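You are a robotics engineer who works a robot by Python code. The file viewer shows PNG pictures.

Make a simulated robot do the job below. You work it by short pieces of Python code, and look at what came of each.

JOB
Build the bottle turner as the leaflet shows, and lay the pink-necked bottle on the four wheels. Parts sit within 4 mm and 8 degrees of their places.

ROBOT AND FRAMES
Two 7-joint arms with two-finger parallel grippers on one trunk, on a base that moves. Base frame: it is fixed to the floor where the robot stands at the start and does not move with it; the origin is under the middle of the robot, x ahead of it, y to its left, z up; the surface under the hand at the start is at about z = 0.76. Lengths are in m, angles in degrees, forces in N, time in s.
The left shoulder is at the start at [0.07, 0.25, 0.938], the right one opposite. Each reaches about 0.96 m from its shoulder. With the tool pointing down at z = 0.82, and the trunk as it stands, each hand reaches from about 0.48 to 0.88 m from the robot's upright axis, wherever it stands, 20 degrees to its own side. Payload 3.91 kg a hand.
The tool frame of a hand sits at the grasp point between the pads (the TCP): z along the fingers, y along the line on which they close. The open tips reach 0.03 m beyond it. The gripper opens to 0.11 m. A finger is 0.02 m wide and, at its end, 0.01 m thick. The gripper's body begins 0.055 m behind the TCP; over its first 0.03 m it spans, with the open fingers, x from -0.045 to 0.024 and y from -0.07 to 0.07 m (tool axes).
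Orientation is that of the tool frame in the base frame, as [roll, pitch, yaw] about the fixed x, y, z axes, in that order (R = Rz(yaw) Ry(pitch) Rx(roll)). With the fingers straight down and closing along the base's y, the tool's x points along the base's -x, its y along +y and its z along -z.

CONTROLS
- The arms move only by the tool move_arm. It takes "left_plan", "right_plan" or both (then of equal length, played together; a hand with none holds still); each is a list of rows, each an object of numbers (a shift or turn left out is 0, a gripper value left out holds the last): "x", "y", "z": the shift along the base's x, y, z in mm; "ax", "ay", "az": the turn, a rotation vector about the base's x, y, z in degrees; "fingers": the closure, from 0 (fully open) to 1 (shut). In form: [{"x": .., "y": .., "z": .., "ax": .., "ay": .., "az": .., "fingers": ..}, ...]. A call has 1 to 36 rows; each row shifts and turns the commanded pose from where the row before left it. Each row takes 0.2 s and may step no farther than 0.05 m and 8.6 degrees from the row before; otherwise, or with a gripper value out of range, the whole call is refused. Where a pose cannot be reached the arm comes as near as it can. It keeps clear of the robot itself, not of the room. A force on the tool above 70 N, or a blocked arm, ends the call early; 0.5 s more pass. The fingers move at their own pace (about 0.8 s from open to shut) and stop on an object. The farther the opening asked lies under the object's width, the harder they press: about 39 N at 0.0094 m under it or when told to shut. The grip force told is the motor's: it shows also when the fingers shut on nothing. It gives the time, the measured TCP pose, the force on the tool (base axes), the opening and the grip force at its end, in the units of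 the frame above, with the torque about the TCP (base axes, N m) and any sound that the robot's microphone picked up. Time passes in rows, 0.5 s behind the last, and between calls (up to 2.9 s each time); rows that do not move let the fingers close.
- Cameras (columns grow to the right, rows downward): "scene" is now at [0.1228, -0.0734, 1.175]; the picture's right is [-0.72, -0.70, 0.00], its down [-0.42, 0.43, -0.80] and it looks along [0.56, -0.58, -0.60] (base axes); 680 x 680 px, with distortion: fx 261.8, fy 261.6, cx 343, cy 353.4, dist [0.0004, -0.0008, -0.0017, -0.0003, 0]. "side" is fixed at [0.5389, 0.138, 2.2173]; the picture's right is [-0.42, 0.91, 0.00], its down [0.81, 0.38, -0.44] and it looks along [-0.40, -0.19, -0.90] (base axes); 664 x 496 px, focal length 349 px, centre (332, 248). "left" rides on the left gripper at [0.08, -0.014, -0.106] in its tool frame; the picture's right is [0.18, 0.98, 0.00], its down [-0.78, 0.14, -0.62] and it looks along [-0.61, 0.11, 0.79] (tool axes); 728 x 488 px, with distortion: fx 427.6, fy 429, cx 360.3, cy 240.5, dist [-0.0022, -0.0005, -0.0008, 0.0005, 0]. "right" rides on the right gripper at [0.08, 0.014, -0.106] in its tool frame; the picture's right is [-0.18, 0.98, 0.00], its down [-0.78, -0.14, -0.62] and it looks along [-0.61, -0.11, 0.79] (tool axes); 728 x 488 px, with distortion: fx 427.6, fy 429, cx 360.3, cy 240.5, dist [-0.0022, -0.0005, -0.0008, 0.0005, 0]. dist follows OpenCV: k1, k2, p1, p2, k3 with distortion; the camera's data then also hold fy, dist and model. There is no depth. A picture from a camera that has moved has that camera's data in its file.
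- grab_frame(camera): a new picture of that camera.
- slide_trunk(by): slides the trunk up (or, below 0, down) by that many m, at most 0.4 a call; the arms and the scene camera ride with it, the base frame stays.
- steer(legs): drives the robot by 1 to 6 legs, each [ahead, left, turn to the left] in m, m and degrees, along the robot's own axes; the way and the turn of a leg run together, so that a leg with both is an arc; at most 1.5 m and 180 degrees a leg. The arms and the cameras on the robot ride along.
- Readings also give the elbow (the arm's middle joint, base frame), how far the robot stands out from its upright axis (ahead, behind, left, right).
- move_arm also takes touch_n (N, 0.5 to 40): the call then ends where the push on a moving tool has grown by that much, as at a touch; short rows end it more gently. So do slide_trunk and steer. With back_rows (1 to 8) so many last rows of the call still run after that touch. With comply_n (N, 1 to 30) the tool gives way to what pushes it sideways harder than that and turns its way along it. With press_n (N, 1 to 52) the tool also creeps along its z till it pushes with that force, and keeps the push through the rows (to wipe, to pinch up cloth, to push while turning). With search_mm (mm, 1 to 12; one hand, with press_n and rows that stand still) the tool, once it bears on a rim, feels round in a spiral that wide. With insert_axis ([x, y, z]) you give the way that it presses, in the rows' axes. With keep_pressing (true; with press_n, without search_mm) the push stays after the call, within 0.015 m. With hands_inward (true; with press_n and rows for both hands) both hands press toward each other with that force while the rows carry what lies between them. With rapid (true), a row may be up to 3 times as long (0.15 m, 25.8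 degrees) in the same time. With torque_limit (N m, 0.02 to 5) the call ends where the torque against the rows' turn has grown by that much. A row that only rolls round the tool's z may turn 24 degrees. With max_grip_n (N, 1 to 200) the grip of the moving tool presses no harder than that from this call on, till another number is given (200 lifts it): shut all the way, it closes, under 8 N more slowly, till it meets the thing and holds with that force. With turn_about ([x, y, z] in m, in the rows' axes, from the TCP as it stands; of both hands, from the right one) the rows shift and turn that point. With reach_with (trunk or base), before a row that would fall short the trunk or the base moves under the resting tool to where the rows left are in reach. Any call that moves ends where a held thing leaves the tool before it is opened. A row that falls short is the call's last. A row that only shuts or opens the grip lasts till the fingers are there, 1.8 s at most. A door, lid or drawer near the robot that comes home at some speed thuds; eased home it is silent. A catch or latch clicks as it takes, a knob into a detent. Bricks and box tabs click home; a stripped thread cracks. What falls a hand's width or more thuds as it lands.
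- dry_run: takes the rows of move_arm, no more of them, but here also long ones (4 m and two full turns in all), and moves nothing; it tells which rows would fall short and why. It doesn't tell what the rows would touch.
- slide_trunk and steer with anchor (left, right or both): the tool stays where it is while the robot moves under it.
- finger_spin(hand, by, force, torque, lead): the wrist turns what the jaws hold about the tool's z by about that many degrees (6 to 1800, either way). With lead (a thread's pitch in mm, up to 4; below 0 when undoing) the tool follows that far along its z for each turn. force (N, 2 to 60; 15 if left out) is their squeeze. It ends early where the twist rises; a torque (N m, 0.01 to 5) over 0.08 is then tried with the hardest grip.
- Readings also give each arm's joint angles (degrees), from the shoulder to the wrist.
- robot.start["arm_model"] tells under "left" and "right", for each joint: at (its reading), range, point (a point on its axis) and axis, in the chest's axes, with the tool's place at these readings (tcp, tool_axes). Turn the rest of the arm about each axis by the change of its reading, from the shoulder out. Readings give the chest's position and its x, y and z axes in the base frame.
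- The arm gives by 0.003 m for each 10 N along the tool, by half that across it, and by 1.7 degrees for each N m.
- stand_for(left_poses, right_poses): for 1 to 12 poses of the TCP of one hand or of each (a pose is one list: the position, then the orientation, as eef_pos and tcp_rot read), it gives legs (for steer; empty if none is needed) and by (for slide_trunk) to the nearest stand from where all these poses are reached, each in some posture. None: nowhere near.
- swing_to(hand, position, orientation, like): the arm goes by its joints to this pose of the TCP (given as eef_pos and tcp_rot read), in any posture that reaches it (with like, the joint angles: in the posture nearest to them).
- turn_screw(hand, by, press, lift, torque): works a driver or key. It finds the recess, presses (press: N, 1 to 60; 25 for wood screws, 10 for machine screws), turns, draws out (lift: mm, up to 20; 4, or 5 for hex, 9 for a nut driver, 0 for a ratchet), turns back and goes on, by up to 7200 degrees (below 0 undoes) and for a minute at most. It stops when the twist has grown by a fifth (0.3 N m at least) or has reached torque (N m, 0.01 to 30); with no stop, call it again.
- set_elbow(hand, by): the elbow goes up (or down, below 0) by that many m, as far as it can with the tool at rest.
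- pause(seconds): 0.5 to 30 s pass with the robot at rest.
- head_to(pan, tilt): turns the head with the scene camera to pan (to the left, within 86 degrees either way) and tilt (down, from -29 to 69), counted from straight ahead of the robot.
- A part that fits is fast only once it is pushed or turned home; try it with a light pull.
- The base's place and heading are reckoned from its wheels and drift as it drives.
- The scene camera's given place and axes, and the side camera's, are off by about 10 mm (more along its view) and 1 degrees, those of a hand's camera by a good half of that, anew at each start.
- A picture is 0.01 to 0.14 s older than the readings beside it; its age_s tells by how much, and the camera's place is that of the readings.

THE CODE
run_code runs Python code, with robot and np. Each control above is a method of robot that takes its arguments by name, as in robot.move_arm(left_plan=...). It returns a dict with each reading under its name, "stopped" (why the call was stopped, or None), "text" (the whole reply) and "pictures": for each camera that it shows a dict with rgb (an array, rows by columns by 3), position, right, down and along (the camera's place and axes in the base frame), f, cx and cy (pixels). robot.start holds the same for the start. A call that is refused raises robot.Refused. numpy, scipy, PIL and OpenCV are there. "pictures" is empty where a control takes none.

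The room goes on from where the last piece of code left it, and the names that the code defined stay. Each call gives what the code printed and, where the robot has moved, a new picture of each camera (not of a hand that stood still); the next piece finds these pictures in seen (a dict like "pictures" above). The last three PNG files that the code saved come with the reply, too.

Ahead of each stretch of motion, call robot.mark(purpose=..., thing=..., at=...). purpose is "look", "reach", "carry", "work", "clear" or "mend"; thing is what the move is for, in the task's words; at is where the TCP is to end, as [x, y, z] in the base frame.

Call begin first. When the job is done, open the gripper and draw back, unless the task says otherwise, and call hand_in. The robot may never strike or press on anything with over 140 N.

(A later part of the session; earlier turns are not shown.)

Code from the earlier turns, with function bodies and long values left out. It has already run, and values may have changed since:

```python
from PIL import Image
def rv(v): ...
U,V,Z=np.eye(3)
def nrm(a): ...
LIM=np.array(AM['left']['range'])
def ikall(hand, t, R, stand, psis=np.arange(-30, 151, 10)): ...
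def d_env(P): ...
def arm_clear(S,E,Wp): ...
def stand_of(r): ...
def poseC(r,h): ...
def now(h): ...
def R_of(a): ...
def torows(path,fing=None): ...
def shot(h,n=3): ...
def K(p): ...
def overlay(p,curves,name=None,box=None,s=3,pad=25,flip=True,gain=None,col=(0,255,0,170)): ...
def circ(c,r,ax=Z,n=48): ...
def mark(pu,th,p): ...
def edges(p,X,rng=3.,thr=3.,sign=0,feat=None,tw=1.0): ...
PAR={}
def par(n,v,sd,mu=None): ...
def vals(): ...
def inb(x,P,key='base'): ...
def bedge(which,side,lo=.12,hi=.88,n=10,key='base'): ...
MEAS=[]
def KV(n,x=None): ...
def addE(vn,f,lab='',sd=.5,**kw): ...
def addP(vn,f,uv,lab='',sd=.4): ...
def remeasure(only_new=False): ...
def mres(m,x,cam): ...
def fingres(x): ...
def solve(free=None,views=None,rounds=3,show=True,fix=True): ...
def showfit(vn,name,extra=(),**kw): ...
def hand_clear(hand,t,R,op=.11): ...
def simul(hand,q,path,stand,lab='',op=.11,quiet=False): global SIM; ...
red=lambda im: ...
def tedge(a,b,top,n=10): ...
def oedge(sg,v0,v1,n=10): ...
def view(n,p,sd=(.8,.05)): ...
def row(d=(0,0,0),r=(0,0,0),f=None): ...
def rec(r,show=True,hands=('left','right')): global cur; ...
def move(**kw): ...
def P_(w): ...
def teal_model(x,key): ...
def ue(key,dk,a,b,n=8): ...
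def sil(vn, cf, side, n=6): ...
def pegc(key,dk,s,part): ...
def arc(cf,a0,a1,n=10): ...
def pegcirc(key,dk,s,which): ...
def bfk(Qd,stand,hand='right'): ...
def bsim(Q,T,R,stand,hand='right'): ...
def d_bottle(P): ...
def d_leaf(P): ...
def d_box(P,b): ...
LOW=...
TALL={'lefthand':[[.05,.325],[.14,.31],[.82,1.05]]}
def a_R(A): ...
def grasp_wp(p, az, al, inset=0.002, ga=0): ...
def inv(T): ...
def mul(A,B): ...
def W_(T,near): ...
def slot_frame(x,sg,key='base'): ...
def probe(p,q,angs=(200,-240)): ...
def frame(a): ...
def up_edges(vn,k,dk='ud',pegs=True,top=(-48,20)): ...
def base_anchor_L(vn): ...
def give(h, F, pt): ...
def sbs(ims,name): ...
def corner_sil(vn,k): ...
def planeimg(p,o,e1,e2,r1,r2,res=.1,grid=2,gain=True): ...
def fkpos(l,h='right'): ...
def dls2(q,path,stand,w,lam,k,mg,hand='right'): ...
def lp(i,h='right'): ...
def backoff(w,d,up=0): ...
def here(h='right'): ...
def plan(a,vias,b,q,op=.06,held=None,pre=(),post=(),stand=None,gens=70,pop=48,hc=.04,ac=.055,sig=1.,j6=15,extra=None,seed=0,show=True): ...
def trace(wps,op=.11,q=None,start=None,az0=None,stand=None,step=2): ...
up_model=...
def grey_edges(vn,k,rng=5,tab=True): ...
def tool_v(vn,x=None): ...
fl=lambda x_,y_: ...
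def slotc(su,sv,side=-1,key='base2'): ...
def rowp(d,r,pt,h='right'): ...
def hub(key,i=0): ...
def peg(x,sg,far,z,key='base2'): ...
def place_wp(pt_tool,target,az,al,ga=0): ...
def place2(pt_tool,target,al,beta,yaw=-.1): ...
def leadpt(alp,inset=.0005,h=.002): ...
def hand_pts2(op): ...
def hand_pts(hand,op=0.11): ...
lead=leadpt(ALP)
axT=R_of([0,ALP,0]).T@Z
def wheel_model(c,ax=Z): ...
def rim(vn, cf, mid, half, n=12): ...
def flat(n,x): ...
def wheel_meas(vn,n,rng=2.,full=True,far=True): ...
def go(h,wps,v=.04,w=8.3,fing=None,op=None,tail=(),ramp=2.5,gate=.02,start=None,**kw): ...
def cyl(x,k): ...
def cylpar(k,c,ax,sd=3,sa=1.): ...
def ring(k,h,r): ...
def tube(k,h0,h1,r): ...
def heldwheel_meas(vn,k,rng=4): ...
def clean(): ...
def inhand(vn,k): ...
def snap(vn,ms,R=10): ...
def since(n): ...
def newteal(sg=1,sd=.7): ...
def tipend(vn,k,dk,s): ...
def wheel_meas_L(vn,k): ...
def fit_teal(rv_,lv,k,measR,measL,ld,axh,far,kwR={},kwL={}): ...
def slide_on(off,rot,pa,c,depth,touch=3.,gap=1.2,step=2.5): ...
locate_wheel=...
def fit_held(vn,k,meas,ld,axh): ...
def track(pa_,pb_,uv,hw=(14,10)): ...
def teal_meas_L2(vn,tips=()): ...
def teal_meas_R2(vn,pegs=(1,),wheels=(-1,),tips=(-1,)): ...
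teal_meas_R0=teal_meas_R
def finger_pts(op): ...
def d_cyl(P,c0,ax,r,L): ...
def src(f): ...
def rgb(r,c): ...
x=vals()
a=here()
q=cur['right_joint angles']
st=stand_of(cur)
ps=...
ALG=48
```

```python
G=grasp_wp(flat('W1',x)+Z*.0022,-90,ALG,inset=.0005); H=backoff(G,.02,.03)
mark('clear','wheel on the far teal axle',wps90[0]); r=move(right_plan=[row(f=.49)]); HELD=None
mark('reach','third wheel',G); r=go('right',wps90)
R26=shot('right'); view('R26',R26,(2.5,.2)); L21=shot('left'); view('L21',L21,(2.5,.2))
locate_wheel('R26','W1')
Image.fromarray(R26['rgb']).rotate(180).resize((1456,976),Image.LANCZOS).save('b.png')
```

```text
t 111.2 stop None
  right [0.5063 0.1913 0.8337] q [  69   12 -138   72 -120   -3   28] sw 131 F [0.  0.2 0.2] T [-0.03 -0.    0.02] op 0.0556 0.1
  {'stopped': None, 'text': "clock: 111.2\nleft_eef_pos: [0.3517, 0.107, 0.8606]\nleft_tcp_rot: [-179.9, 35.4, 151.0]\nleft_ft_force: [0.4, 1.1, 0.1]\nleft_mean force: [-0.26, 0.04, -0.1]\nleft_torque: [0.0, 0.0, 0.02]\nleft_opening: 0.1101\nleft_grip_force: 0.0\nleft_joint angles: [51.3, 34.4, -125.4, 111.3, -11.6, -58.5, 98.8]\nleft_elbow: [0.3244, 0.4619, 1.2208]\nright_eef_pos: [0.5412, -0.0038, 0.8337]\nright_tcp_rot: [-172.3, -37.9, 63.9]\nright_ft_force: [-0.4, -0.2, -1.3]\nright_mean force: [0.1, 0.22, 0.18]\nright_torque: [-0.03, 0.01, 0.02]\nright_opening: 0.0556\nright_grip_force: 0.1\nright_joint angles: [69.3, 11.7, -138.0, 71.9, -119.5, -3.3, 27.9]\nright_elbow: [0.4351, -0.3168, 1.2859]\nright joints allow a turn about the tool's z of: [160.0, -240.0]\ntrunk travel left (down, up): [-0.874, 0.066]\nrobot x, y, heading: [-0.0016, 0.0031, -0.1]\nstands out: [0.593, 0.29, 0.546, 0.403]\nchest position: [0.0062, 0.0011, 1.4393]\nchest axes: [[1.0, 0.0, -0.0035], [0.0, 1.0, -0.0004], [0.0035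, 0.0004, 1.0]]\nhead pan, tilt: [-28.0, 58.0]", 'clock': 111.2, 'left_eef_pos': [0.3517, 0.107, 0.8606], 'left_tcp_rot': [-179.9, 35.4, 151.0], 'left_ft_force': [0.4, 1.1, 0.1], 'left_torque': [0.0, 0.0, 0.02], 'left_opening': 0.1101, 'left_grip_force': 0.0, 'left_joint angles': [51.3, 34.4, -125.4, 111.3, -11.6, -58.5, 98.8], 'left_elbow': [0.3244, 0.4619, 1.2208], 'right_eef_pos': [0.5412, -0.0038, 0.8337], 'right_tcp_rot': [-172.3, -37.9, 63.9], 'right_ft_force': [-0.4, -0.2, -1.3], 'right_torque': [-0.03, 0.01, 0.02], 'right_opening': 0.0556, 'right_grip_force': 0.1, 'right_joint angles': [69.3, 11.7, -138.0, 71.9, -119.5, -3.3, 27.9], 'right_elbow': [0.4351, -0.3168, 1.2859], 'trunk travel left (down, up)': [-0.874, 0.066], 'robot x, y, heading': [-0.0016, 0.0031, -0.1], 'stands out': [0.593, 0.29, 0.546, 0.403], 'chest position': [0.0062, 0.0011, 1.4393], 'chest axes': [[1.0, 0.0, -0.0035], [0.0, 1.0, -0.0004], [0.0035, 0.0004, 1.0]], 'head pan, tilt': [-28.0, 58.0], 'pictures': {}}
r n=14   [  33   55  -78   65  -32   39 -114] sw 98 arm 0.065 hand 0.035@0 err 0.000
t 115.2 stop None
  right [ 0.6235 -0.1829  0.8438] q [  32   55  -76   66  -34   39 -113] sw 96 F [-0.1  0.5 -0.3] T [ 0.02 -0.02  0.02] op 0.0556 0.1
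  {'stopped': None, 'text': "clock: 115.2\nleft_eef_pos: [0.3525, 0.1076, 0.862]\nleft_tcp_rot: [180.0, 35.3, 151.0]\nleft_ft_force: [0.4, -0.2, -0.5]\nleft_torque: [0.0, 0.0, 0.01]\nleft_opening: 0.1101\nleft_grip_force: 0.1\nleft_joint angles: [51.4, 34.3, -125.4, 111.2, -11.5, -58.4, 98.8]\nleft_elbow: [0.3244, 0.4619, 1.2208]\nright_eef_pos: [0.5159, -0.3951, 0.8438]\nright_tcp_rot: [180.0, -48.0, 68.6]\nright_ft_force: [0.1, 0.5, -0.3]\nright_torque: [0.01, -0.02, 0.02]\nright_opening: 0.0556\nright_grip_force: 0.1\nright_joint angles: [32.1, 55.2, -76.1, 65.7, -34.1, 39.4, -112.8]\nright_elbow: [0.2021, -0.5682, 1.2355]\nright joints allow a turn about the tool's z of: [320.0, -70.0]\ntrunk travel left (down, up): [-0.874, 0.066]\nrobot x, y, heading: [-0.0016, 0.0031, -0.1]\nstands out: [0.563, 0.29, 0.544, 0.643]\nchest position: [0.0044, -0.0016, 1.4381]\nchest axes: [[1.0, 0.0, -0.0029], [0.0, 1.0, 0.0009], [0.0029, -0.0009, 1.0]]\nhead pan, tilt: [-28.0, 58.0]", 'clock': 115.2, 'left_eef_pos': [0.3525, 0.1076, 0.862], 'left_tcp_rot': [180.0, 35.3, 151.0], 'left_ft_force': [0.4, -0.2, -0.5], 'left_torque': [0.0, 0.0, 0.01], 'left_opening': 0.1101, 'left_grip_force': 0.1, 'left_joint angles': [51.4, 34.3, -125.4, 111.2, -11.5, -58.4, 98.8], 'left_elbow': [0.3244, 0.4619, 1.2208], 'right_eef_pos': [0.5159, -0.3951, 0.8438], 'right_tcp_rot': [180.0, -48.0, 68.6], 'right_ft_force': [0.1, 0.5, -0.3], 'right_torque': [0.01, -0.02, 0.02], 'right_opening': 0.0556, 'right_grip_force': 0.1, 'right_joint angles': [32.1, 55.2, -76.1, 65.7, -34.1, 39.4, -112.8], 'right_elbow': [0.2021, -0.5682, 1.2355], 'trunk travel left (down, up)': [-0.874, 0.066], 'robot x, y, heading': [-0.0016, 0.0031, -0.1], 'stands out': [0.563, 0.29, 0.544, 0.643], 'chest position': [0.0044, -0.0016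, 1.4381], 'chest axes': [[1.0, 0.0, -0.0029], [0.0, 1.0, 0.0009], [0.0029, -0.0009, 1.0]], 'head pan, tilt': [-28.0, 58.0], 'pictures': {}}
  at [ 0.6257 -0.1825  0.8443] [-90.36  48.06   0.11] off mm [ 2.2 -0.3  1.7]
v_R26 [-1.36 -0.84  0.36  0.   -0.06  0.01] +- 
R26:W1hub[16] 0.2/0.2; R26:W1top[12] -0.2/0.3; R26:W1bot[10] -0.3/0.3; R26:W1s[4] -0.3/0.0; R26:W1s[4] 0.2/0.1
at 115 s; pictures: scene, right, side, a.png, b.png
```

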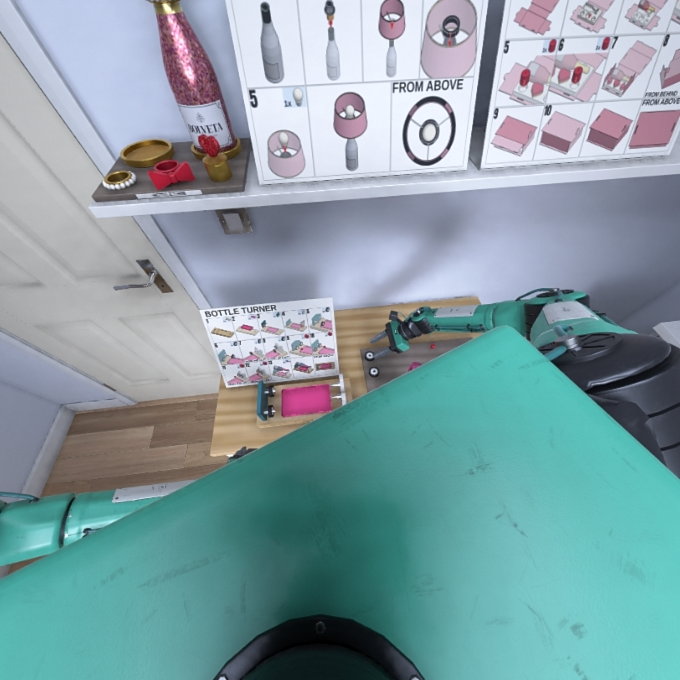

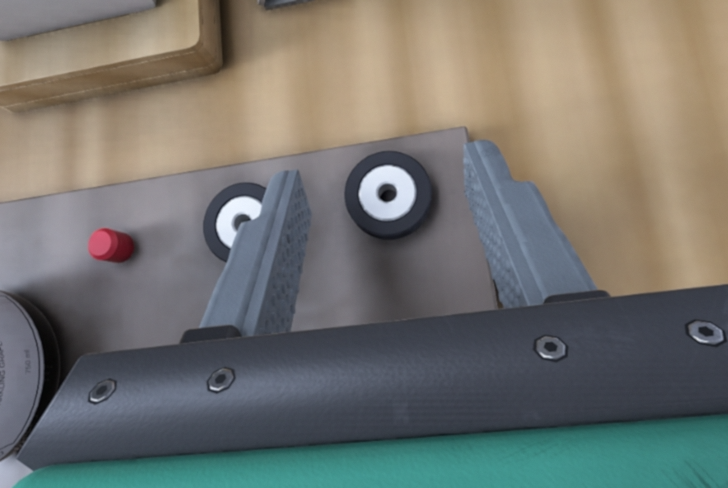

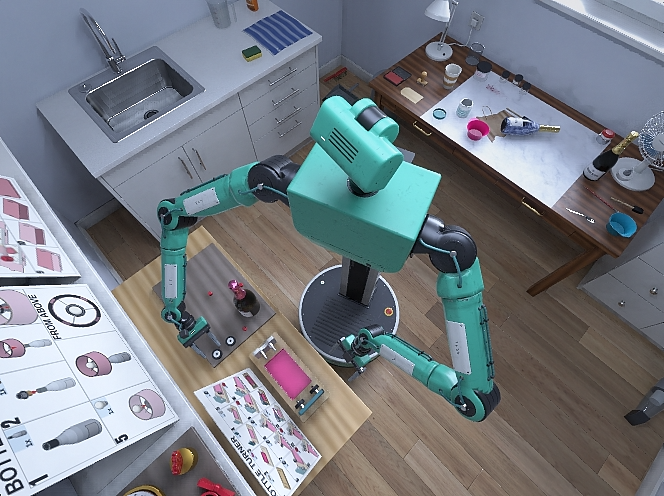

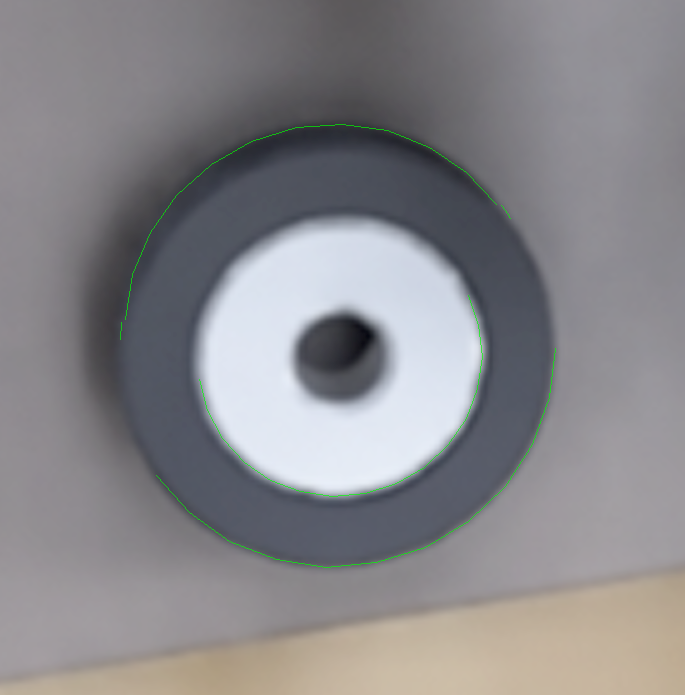

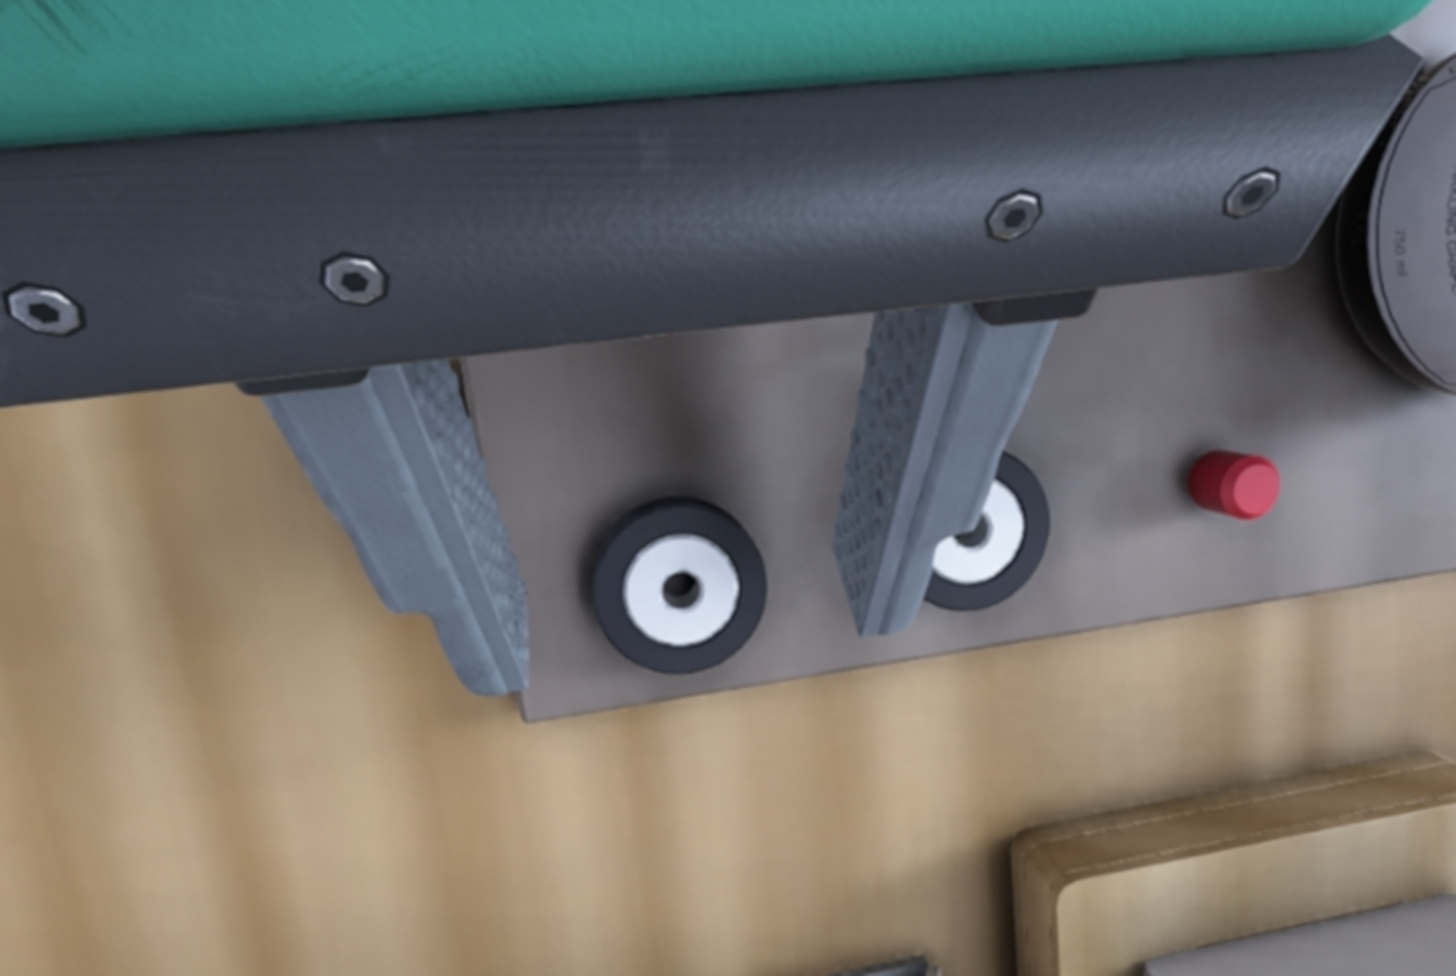

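```python
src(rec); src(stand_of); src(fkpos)
print(tool_v('R26')[0],now('right')[0],fkpos(cur),poseC(cur,'right')[0])
Image.fromarray(L21['rgb']).rotate(180).crop((280,170,500,330)).resize((1100,800),Image.LANCZOS).save('a.png')
```

```text
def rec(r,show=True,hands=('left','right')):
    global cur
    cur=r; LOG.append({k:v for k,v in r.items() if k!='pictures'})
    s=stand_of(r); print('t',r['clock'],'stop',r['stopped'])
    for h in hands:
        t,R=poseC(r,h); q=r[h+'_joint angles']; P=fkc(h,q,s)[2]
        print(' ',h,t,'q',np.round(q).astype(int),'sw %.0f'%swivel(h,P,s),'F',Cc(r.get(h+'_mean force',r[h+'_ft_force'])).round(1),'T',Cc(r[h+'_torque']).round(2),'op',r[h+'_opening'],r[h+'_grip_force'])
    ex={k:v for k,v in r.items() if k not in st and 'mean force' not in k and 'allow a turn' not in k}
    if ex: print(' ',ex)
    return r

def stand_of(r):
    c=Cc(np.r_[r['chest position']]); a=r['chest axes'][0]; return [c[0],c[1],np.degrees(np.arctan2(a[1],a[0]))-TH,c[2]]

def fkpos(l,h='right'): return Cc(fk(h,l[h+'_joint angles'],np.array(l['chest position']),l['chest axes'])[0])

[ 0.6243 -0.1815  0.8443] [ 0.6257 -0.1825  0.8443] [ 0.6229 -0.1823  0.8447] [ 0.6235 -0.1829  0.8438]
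at 115 s; pictures: a.png
```

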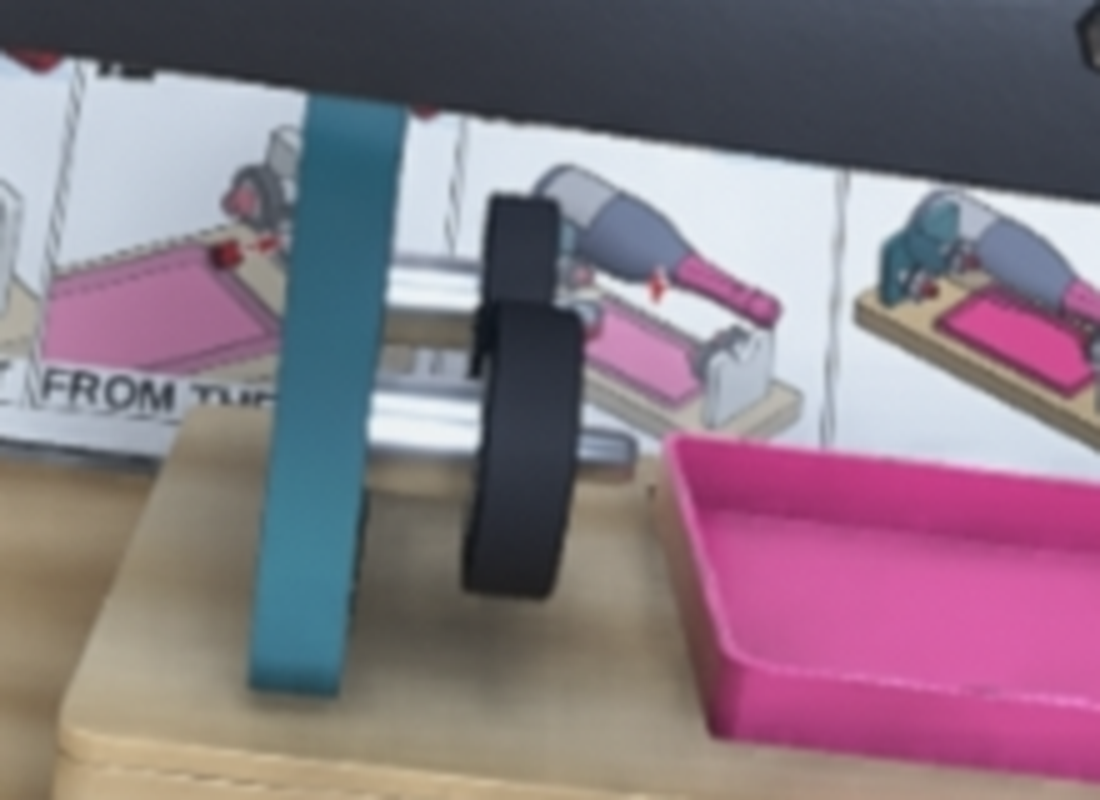

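```python
st=robot.start
G=grasp_wp(flat('W1',x)+Z*.0026,-90,ALG,inset=.0005)
r=go('right',[G],v=.018,start=tool_v('R26'),tail=[dict(fingers=1.0)],max_grip_n=25)
R27=shot('right'); view('R27',R27,(2.5,.2))
def topwheel_meas(vn,k,rng=3):
    addE(vn,rim(vn,ring(k,11.7,12.8),180,170,24),'hub',rng=rng); addE(vn,rim(vn,ring(k,11.7,19.7),180,55),'wtop',rng=rng); addE(vn,rim(vn,ring(k,.2,19.7),0,55,12),'wbot',rng=rng,sd=.8)
ldG=leadpt(ALG,h=.0026); axG=R_of([0,ALG,0]).T@(-Z); print(ldG,axG,axT,lead)
```

```text
r n=5    [  31   48  -75   56  -33   41 -117] sw 94 arm 0.103 hand 0.099@4 err 0.000
t 117.4 stop None
  right [ 0.6228 -0.1679  0.7997] q [  30   48  -74   56  -34   42 -117] sw 94 F [-0.  -0.2  0.9] T [ 0.03  0.02 -0.02] op 0.0388 22.1
  at [ 0.6229 -0.1682  0.7988] [-89.85  47.99   0.06] off mm [-0.5 -0.9 -0.8]
[-0.0112  0.      0.0318] [-0.7431  0.      0.6691] [-0.788   0.     -0.6157] [0.0109 0.     0.0313]
at 117 s; pictures: scene, right, side
```

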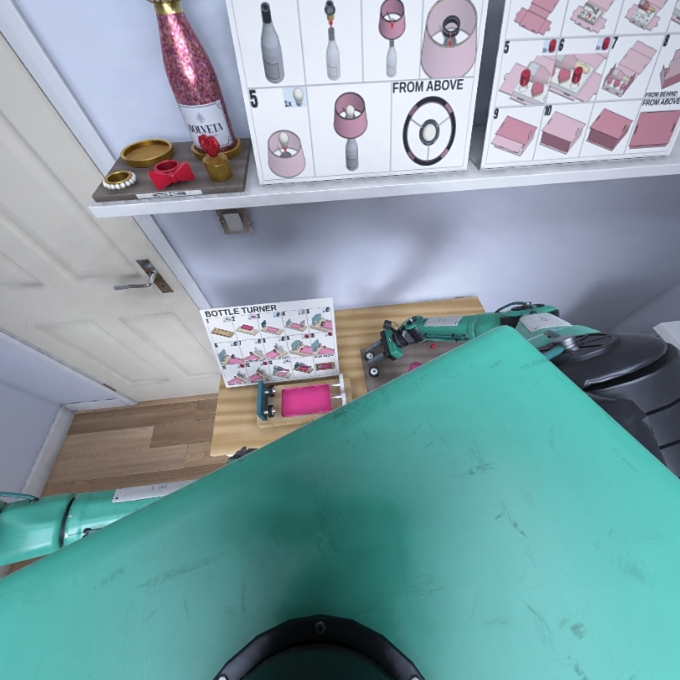

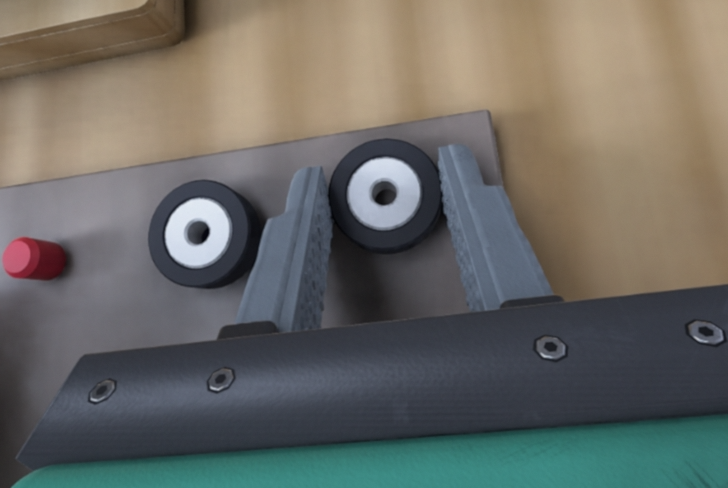

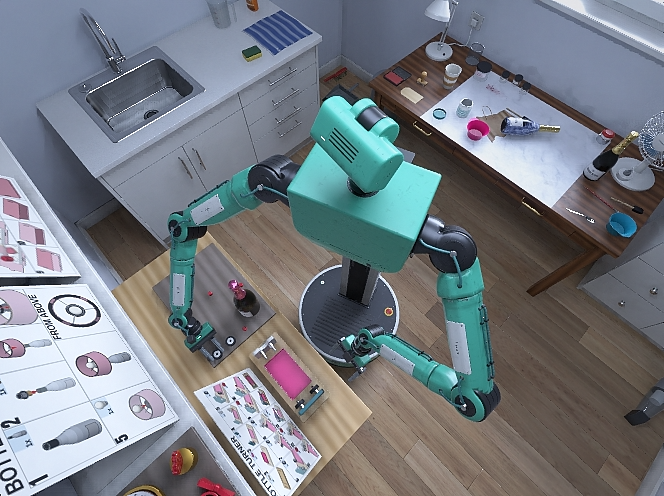

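```python
axG=-axG
ld3,ax3=fit_held('R27','w3',topwheel_meas,ldG,axG)
def wheelpts(ld,ax,r=.02,L=.012):
    e1=nrm(np.cross(ax,[0,1,0])); e2=np.cross(ax,e1); th=np.linspace(0,2*np.pi,12,endpoint=False)[:,None]
    return np.vstack([ld+ax*h+r*(e1*np.cos(th)+e2*np.sin(th)) for h in (0,L)])
HELD=wheelpts(ld3,ax3); x=vals(); a=here(); q=cur['right_joint angles']
Hv=place2(ld3,peg(x,-1,1,35.6+7)+Z*.028,ALG-90,0); print(Hv)
wps,qe=plan(a,[[.60,-.13,.90,-90,25,0],[.52,-.02,.95,-90,-15,0]],Hv,q,op=.04,held=HELD,pre=[a+np.r_[0,0,.02,0,0,0]],j6=20,gens=70)
p=trace(wps,op=.04)
```

```text
w3 [ 622.73 -151.32  769.91    0.19   -0.42    0.  ] +- [0.08 0.14 0.34 0.35 0.35 0.4 ]
R27:hub[24] 0.1/0.7; R27:wtop[12] -0.0/0.2; R27:wbot[8] -0.1/1.1
in hand (array([-0.0102, -0.0002,  0.0319]), array([ 0.7409, -0.0073, -0.6715]))
[  0.4901   0.0483   0.8864 -90.1    -42.       0.    ]
len 17.2 bend 0.1 bottle 0.089 leaf 0.046 {} arm [0.07  0.086 0.055] err 0.000 dq 9 j3min -118
   end [  63.    8. -118.   71. -105.   96.    5.] sw 109
   end [  59.   10. -110.   71. -112.  100.    4.] sw 101
   end [  68.    5. -127.   71.  -97.   90.    6.] sw 120
cost 17.4
[[  0.623  -0.168   0.819 -89.851  47.99    0.063]
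 [  0.585  -0.116   0.913 -77.404  21.366   2.803]
 [  0.546  -0.012   0.929 -81.426   6.615   5.924]
 [  0.49    0.048   0.886 -90.1   -42.      0.   ]]
r n=16   [  64    8 -119   71 -103   95    5] sw 111 arm 0.060 hand 0.043@6 err 0.000
0 [ 0.62 -0.17  0.81] [  31   51  -75   60  -34   40 -115   95] 0.109
2 [ 0.61 -0.15  0.87] [ 43  58 -89  77 -50  33 -95 101] 0.116
4 [ 0.59 -0.13  0.91] [  63   58 -110   91  -83   30  -60  108] 0.102
6 [ 0.57 -0.06  0.92] [  70   51 -115  100 -114   38  -20  108] 0.093
8 [ 0.54 -0.    0.93] [  70   39 -115  101 -123   56    0  107] 0.070
10 [0.52 0.03 0.92] [  70   27 -116   95 -118   72    8  108] 0.060
12 [0.5  0.04 0.9 ] [  68   16 -117   84 -110   85    9  109] 0.073
14 [0.49 0.05 0.89] [  65    9 -119   72 -104   93    6  111] 0.099
at 117 s; pictures: c.png
```

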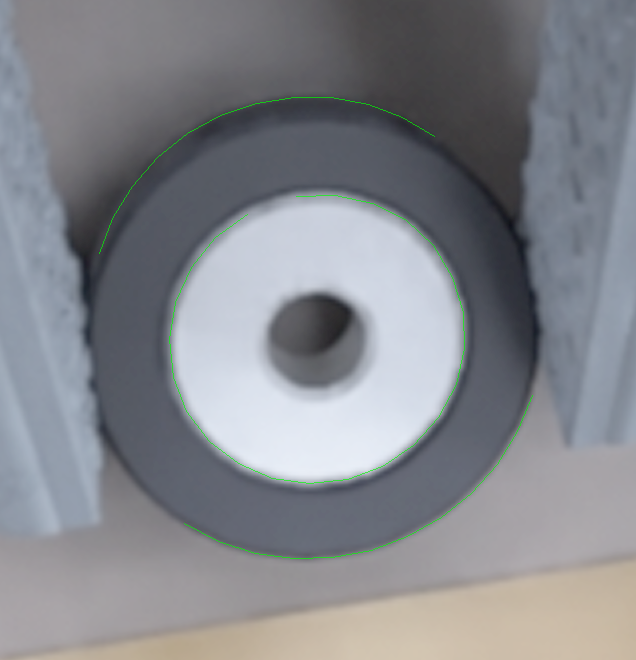

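```python
Pf=place2(ld3,peg(x,-1,1,13.4),ALG-90,0)
mark('carry','third wheel onto the far grey axle',Pf); r=go('right',wps)
R28=shot('right'); view('R28',R28,(2.5,.2)); L22=shot('left'); view('L22',L22,(2.5,.2))
newteal(-1); x=vals()
overlay(KV('R28'),up_model(x,'greyS','gd'),'a.png',s=4,gain=.8,pad=60)
Image.fromarray(L22['rgb']).rotate(180).resize((1456,976),Image.LANCZOS).save('b.png')
```

```text
r n=16   [  64    8 -119   71 -103   95    5] sw 111 arm 0.060 hand 0.044@6 err 0.000
t 121.7 stop None
  right [0.4893 0.0471 0.8864] q [  65    8 -120   71 -103   94    5] sw 112 F [ 0.1  0.7 -0.2] T [-0.01 -0.    0.01] op 0.0388 22.2
  at [0.4889 0.0478 0.8864] [-89.81 -42.07   0.08] off mm [-1.1 -0.6 -0. ]
at 122 s; pictures: scene, right, side, a.png, b.png
```

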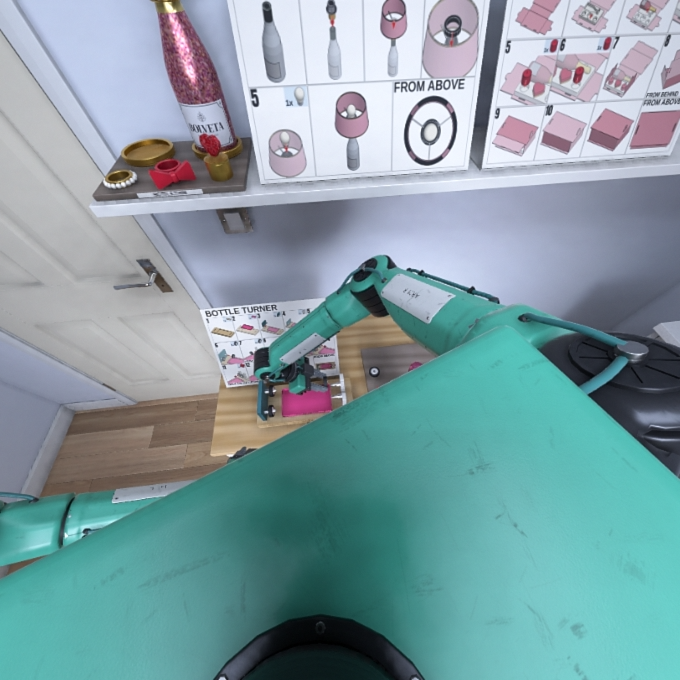

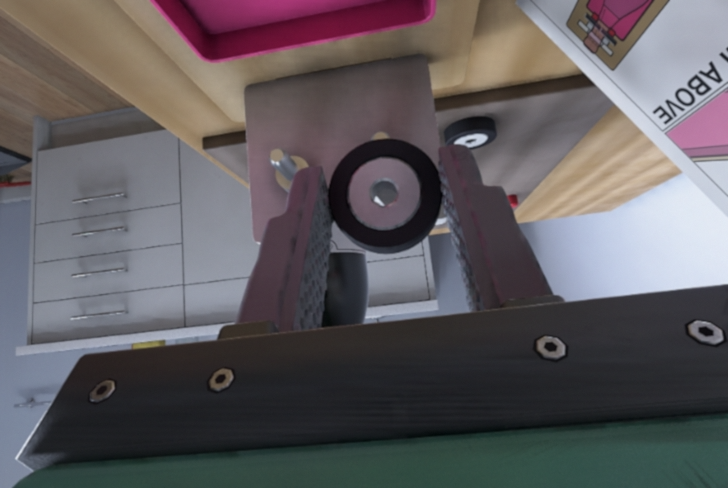

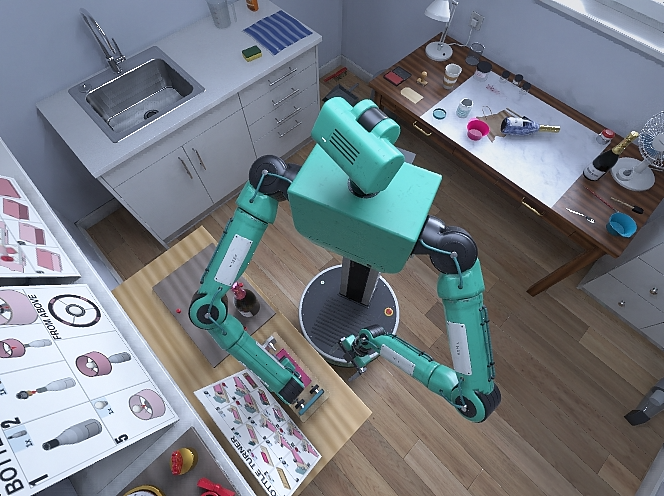

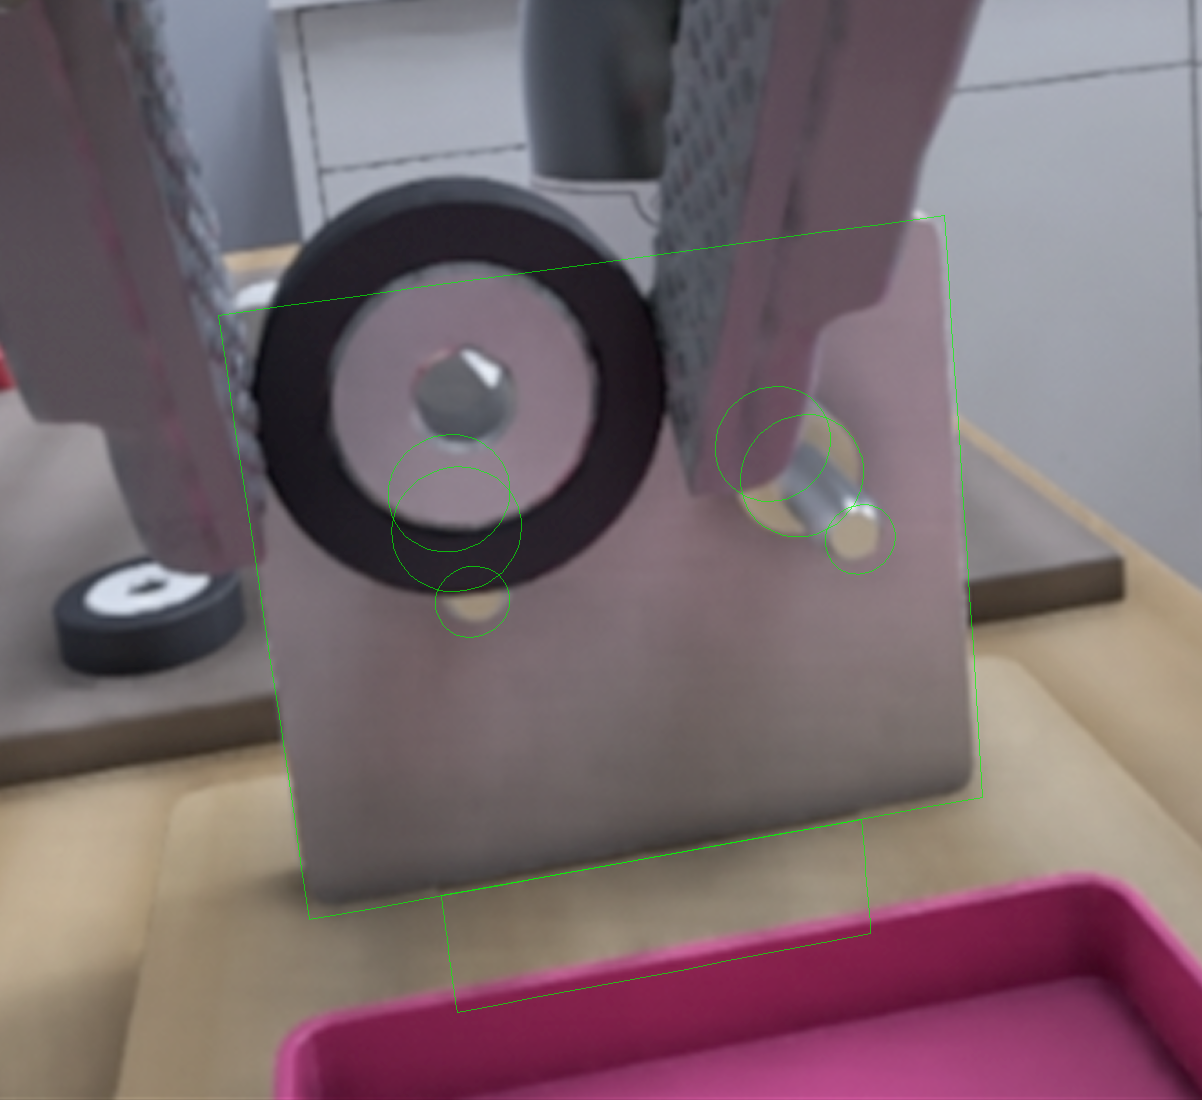

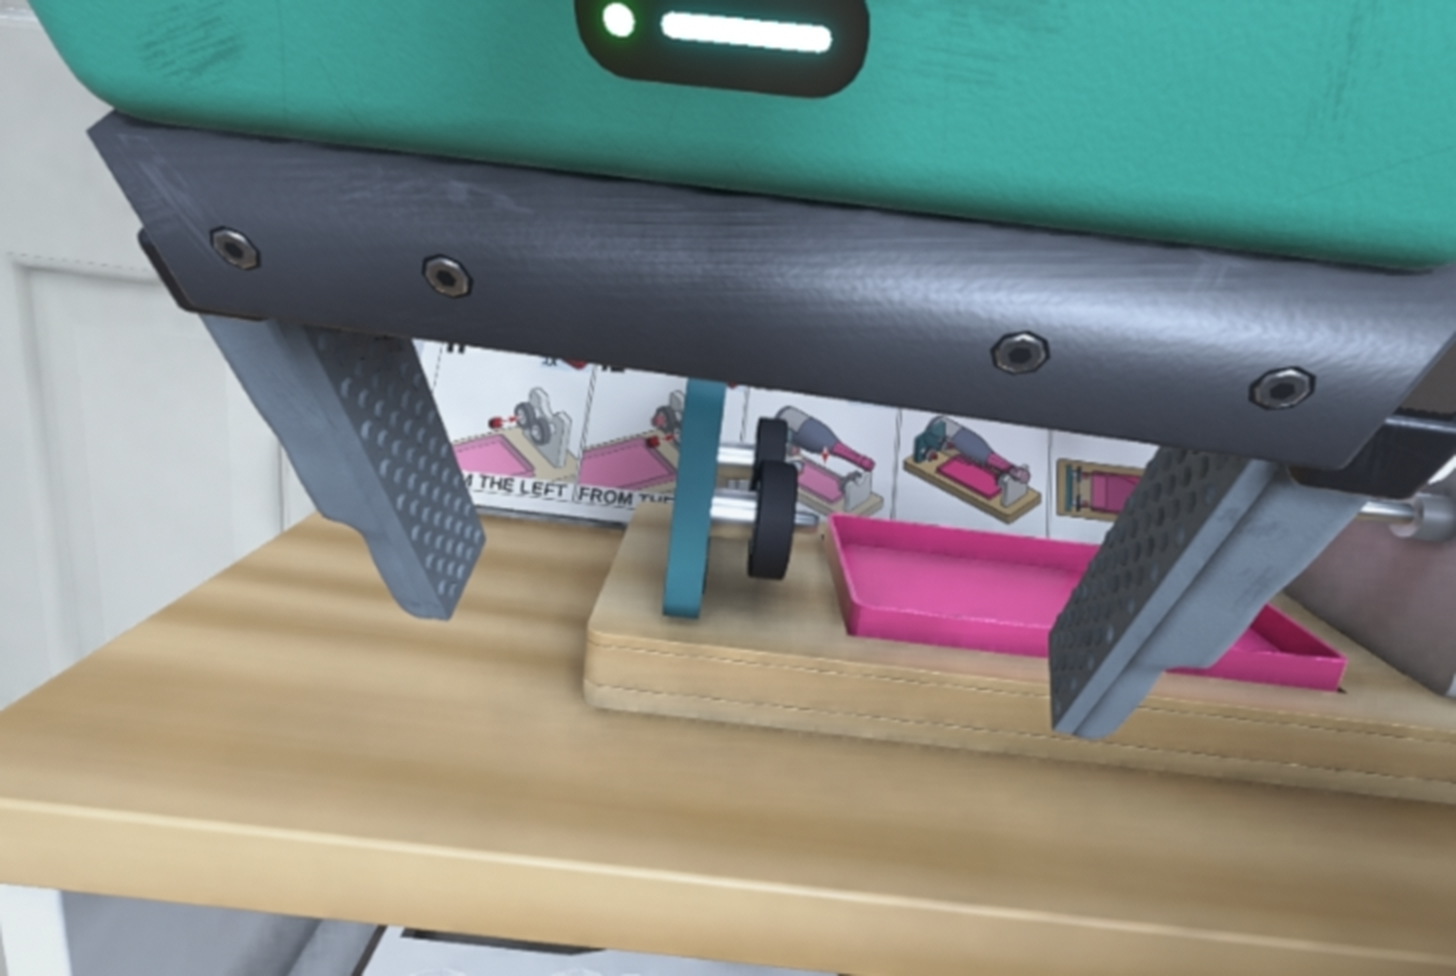

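```python
def gcirc(s,z,r,k='greyS',dk='gd'): return lambda x:(inb(x,[s*x[dk][2],x[dk][3],z],k),frame(x[k])[1][:,2],r*1e-3)
def grey_meas(vn,nearside=(8,75),farside=(8,38),tips={1:(0,130),-1:(180,60)},collar=True,rng=2.5):
    # s=+1 near, -1 far
    k='greyS'; n=len(MEAS)
    for s,rg in ((1,nearside),(-1,farside)):
        if rg: addE(vn,ue(k,'gd',lambda d,s=s,rg=rg:[s*d[0],rg[0],0],lambda d,s=s,rg=rg:[s*d[0],rg[1],0],14),'s%d'%s,rng=rng)
    addE(vn,ue(k,'gd',lambda d:[-42,0,0],lambda d:[42,0,0],16),'bot',rng=rng,sd=.8)
    for s,(m,h) in tips.items(): addE(vn,rim(vn,gcirc(s,35.6,3),180,h,10),'tip%d'%s,rng=rng,thr=2)
    if collar: addE(vn,rim(vn,gcirc(1,13.4,8),180-65,25,5),'c1',rng=rng,thr=2); addE(vn,rim(vn,gcirc(1,13.4,8),180+65,25,5),'c2',rng=rng,thr=2)
    return since(n)
def fit_grey(vn,k,meas,ld,axh,far,sa=.5,**kw):
    clean(); newteal(-1); PAR['v_'+vn][0][:3]-=snap(vn,grey_meas(vn,**kw),8)
    T=tool_v(vn); cylpar(k,T[0]+T[1]@ld,T[1]@axh,3,sa); meas(vn,k)
    solve(free=['greyS',k,'v_'+vn],views=[vn],rounds=4,fix=False)
    x=vals(); c,ax=cyl(x,k); tip=gcirc(-far,35.6,3)(x)[0]; pa=frame(x['greyS'])[1][:,2]
    off=(tip-c)*1000; rot=np.degrees(np.cross(ax,pa)); print('TIP - PART',off,'turn',rot,'peg axis',pa,'in hand',inhand(vn,k))
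    showfit(vn,'a.png',s=5,gain=.7,pad=15); return off,rot,pa,c
off,rot,pa,c=fit_grey('R28','w3',topwheel_meas,ld3,ax3,1)
print(track(R27,R28,(384,192),(42,42)))
```

```text
greyS [467.57 -23.34 784.72   0.38  -0.01   0.3   -1.  ] +- [0.64 0.66 0.1  0.21 0.05 0.2  0.  ]
w3 [489.04  20.25 869.91   0.58   0.01   0.25] +- [0.66 0.77 0.25 0.39 0.5  0.4 ]
v_R28 [ 0.15 -0.06 -1.93 -0.11 -0.09 -0.06] +- 
R28:s1[14] 0.0/0.6; R28:s-1[13] 0.0/0.3; R28:bot[16] -0.1/0.5; R28:tip1[10] 0.2/0.6; R28:tip-1[10] -0.1/0.6; R28:c1[5] -0.1/0.1; R28:c2[5] -0.2/0.1; R28:hub[24] -0.1/0.7; R28:wtop[12] 0.0/0.1; R28:wbot[12] 0.1/0.1
TIP - PART [  0.3201  -8.2482 -28.1549] turn [-0.3058  0.0022 -0.5605] peg axis [-0.0052  1.      0.0067] in hand (array([-0.0104, -0.0001,  0.0323]), array([ 0.7331, -0.0132, -0.68  ]))
(array([0.1345, 0.151 ]), 0.6408549847378263)
at 122 s; pictures: a.png
```

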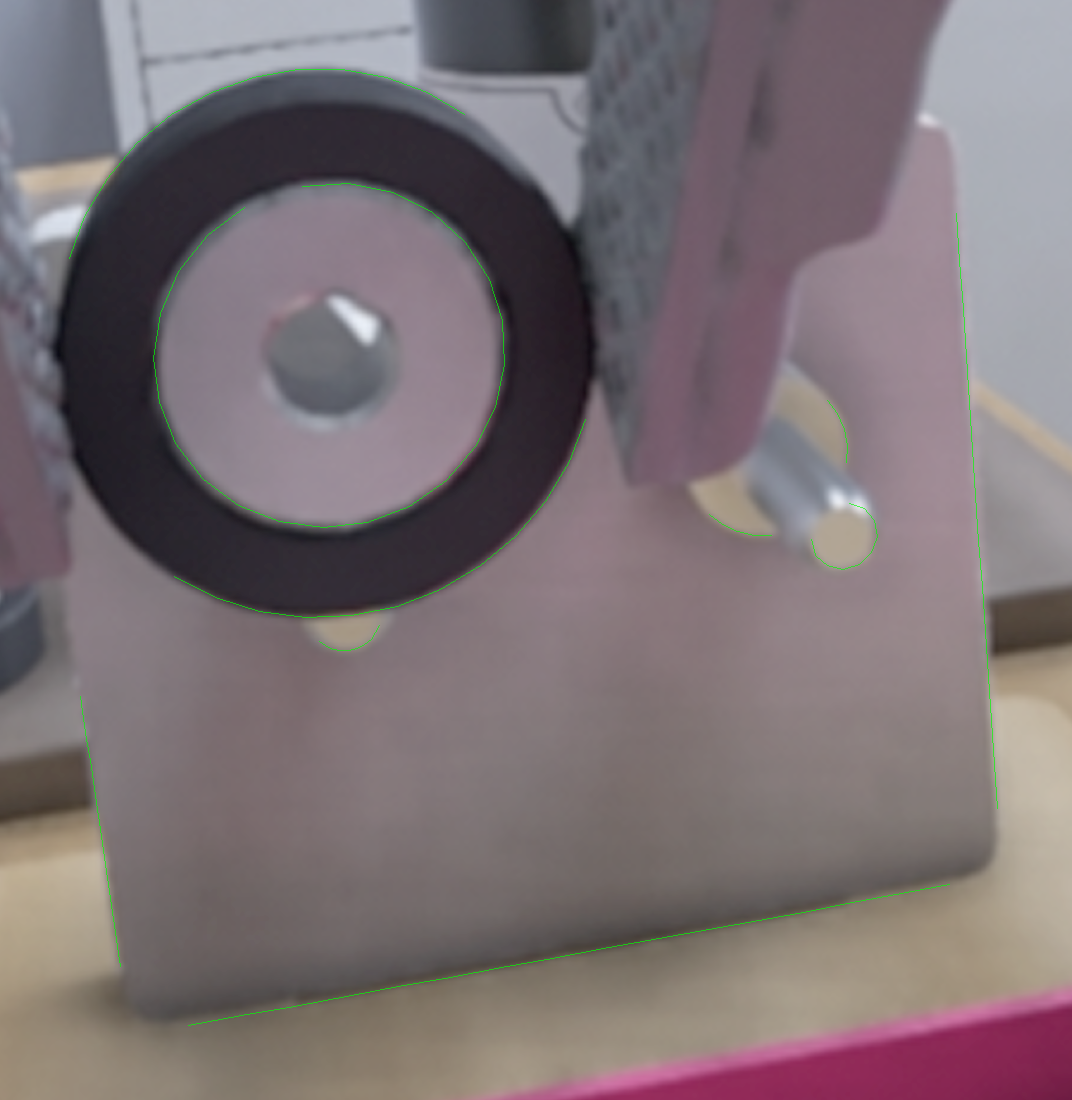

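```python
for m in MEAS:
    if m['v']=='R28' and m['lab']=='bot': m['sd']=4
solve(free=['greyS','w3','v_R28'],views=['R28'],rounds=3,fix=False); x=vals(); c,ax=cyl(x,'w3'); off2=(gcirc(-1,35.6,3)(x)[0]-c)*1000; print(off2)
o=(off+off2)/2; ld3b,_=inhand('R28','w3'); T=tool_v('R28'); rot=np.degrees(np.cross(T[1]@axG,pa)); print('rot by nominal',rot)
d=o+pa*3.0; p0=fkpos(cur)
r=move(right_plan=[rowp(d*k,rot*k*.5,c) for k in (.2,.33,.3,.17)]); print((fkpos(cur)-p0)*1000,d)
R29=shot('right'); view('R29',R29,(2.5,.2))
overlay(KV('R29'),up_model(x,'greyS','gd'),'a.png',s=4,gain=.8,pad=60)
```

```text
greyS [467.58 -23.32 784.72   0.47  -0.01   0.35  -1.  ] +- [0.64 0.66 0.1  0.28 0.05 0.2  0.  ]
w3 [489.04  20.13 869.93   0.57   0.01   0.24] +- [0.66 0.78 0.27 0.39 0.5  0.4 ]
v_R28 [ 0.18 -0.05 -1.82 -0.12 -0.1  -0.03] +- 
R28:s1[14] 0.0/0.6; R28:s-1[13] 0.0/0.3; R28:bot[16] 0.1/0.5; R28:tip1[10] -0.0/0.6; R28:tip-1[10] -0.1/0.5; R28:c1[5] -0.1/0.1; R28:c2[5] -0.1/0.1; R28:hub[24] -0.1/0.7; R28:wtop[12] 0.0/0.1; R28:wbot[12] 0.1/0.1
[  0.3056  -8.1858 -28.1207]
rot by nominal [0.556  0.0015 0.2093]
t 122.9 stop None
  right [0.4904 0.0426 0.8567] q [  62    7 -121   67 -104   92    4] sw 113 F [-0.1  0.9 -0.3] T [-0.01 -0.   -0.01] op 0.0388 21.8
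[  0.7373  -5.1375 -27.8879] [  0.2973  -5.2171 -28.1178]
at 123 s; pictures: scene, right, side, a.png
```

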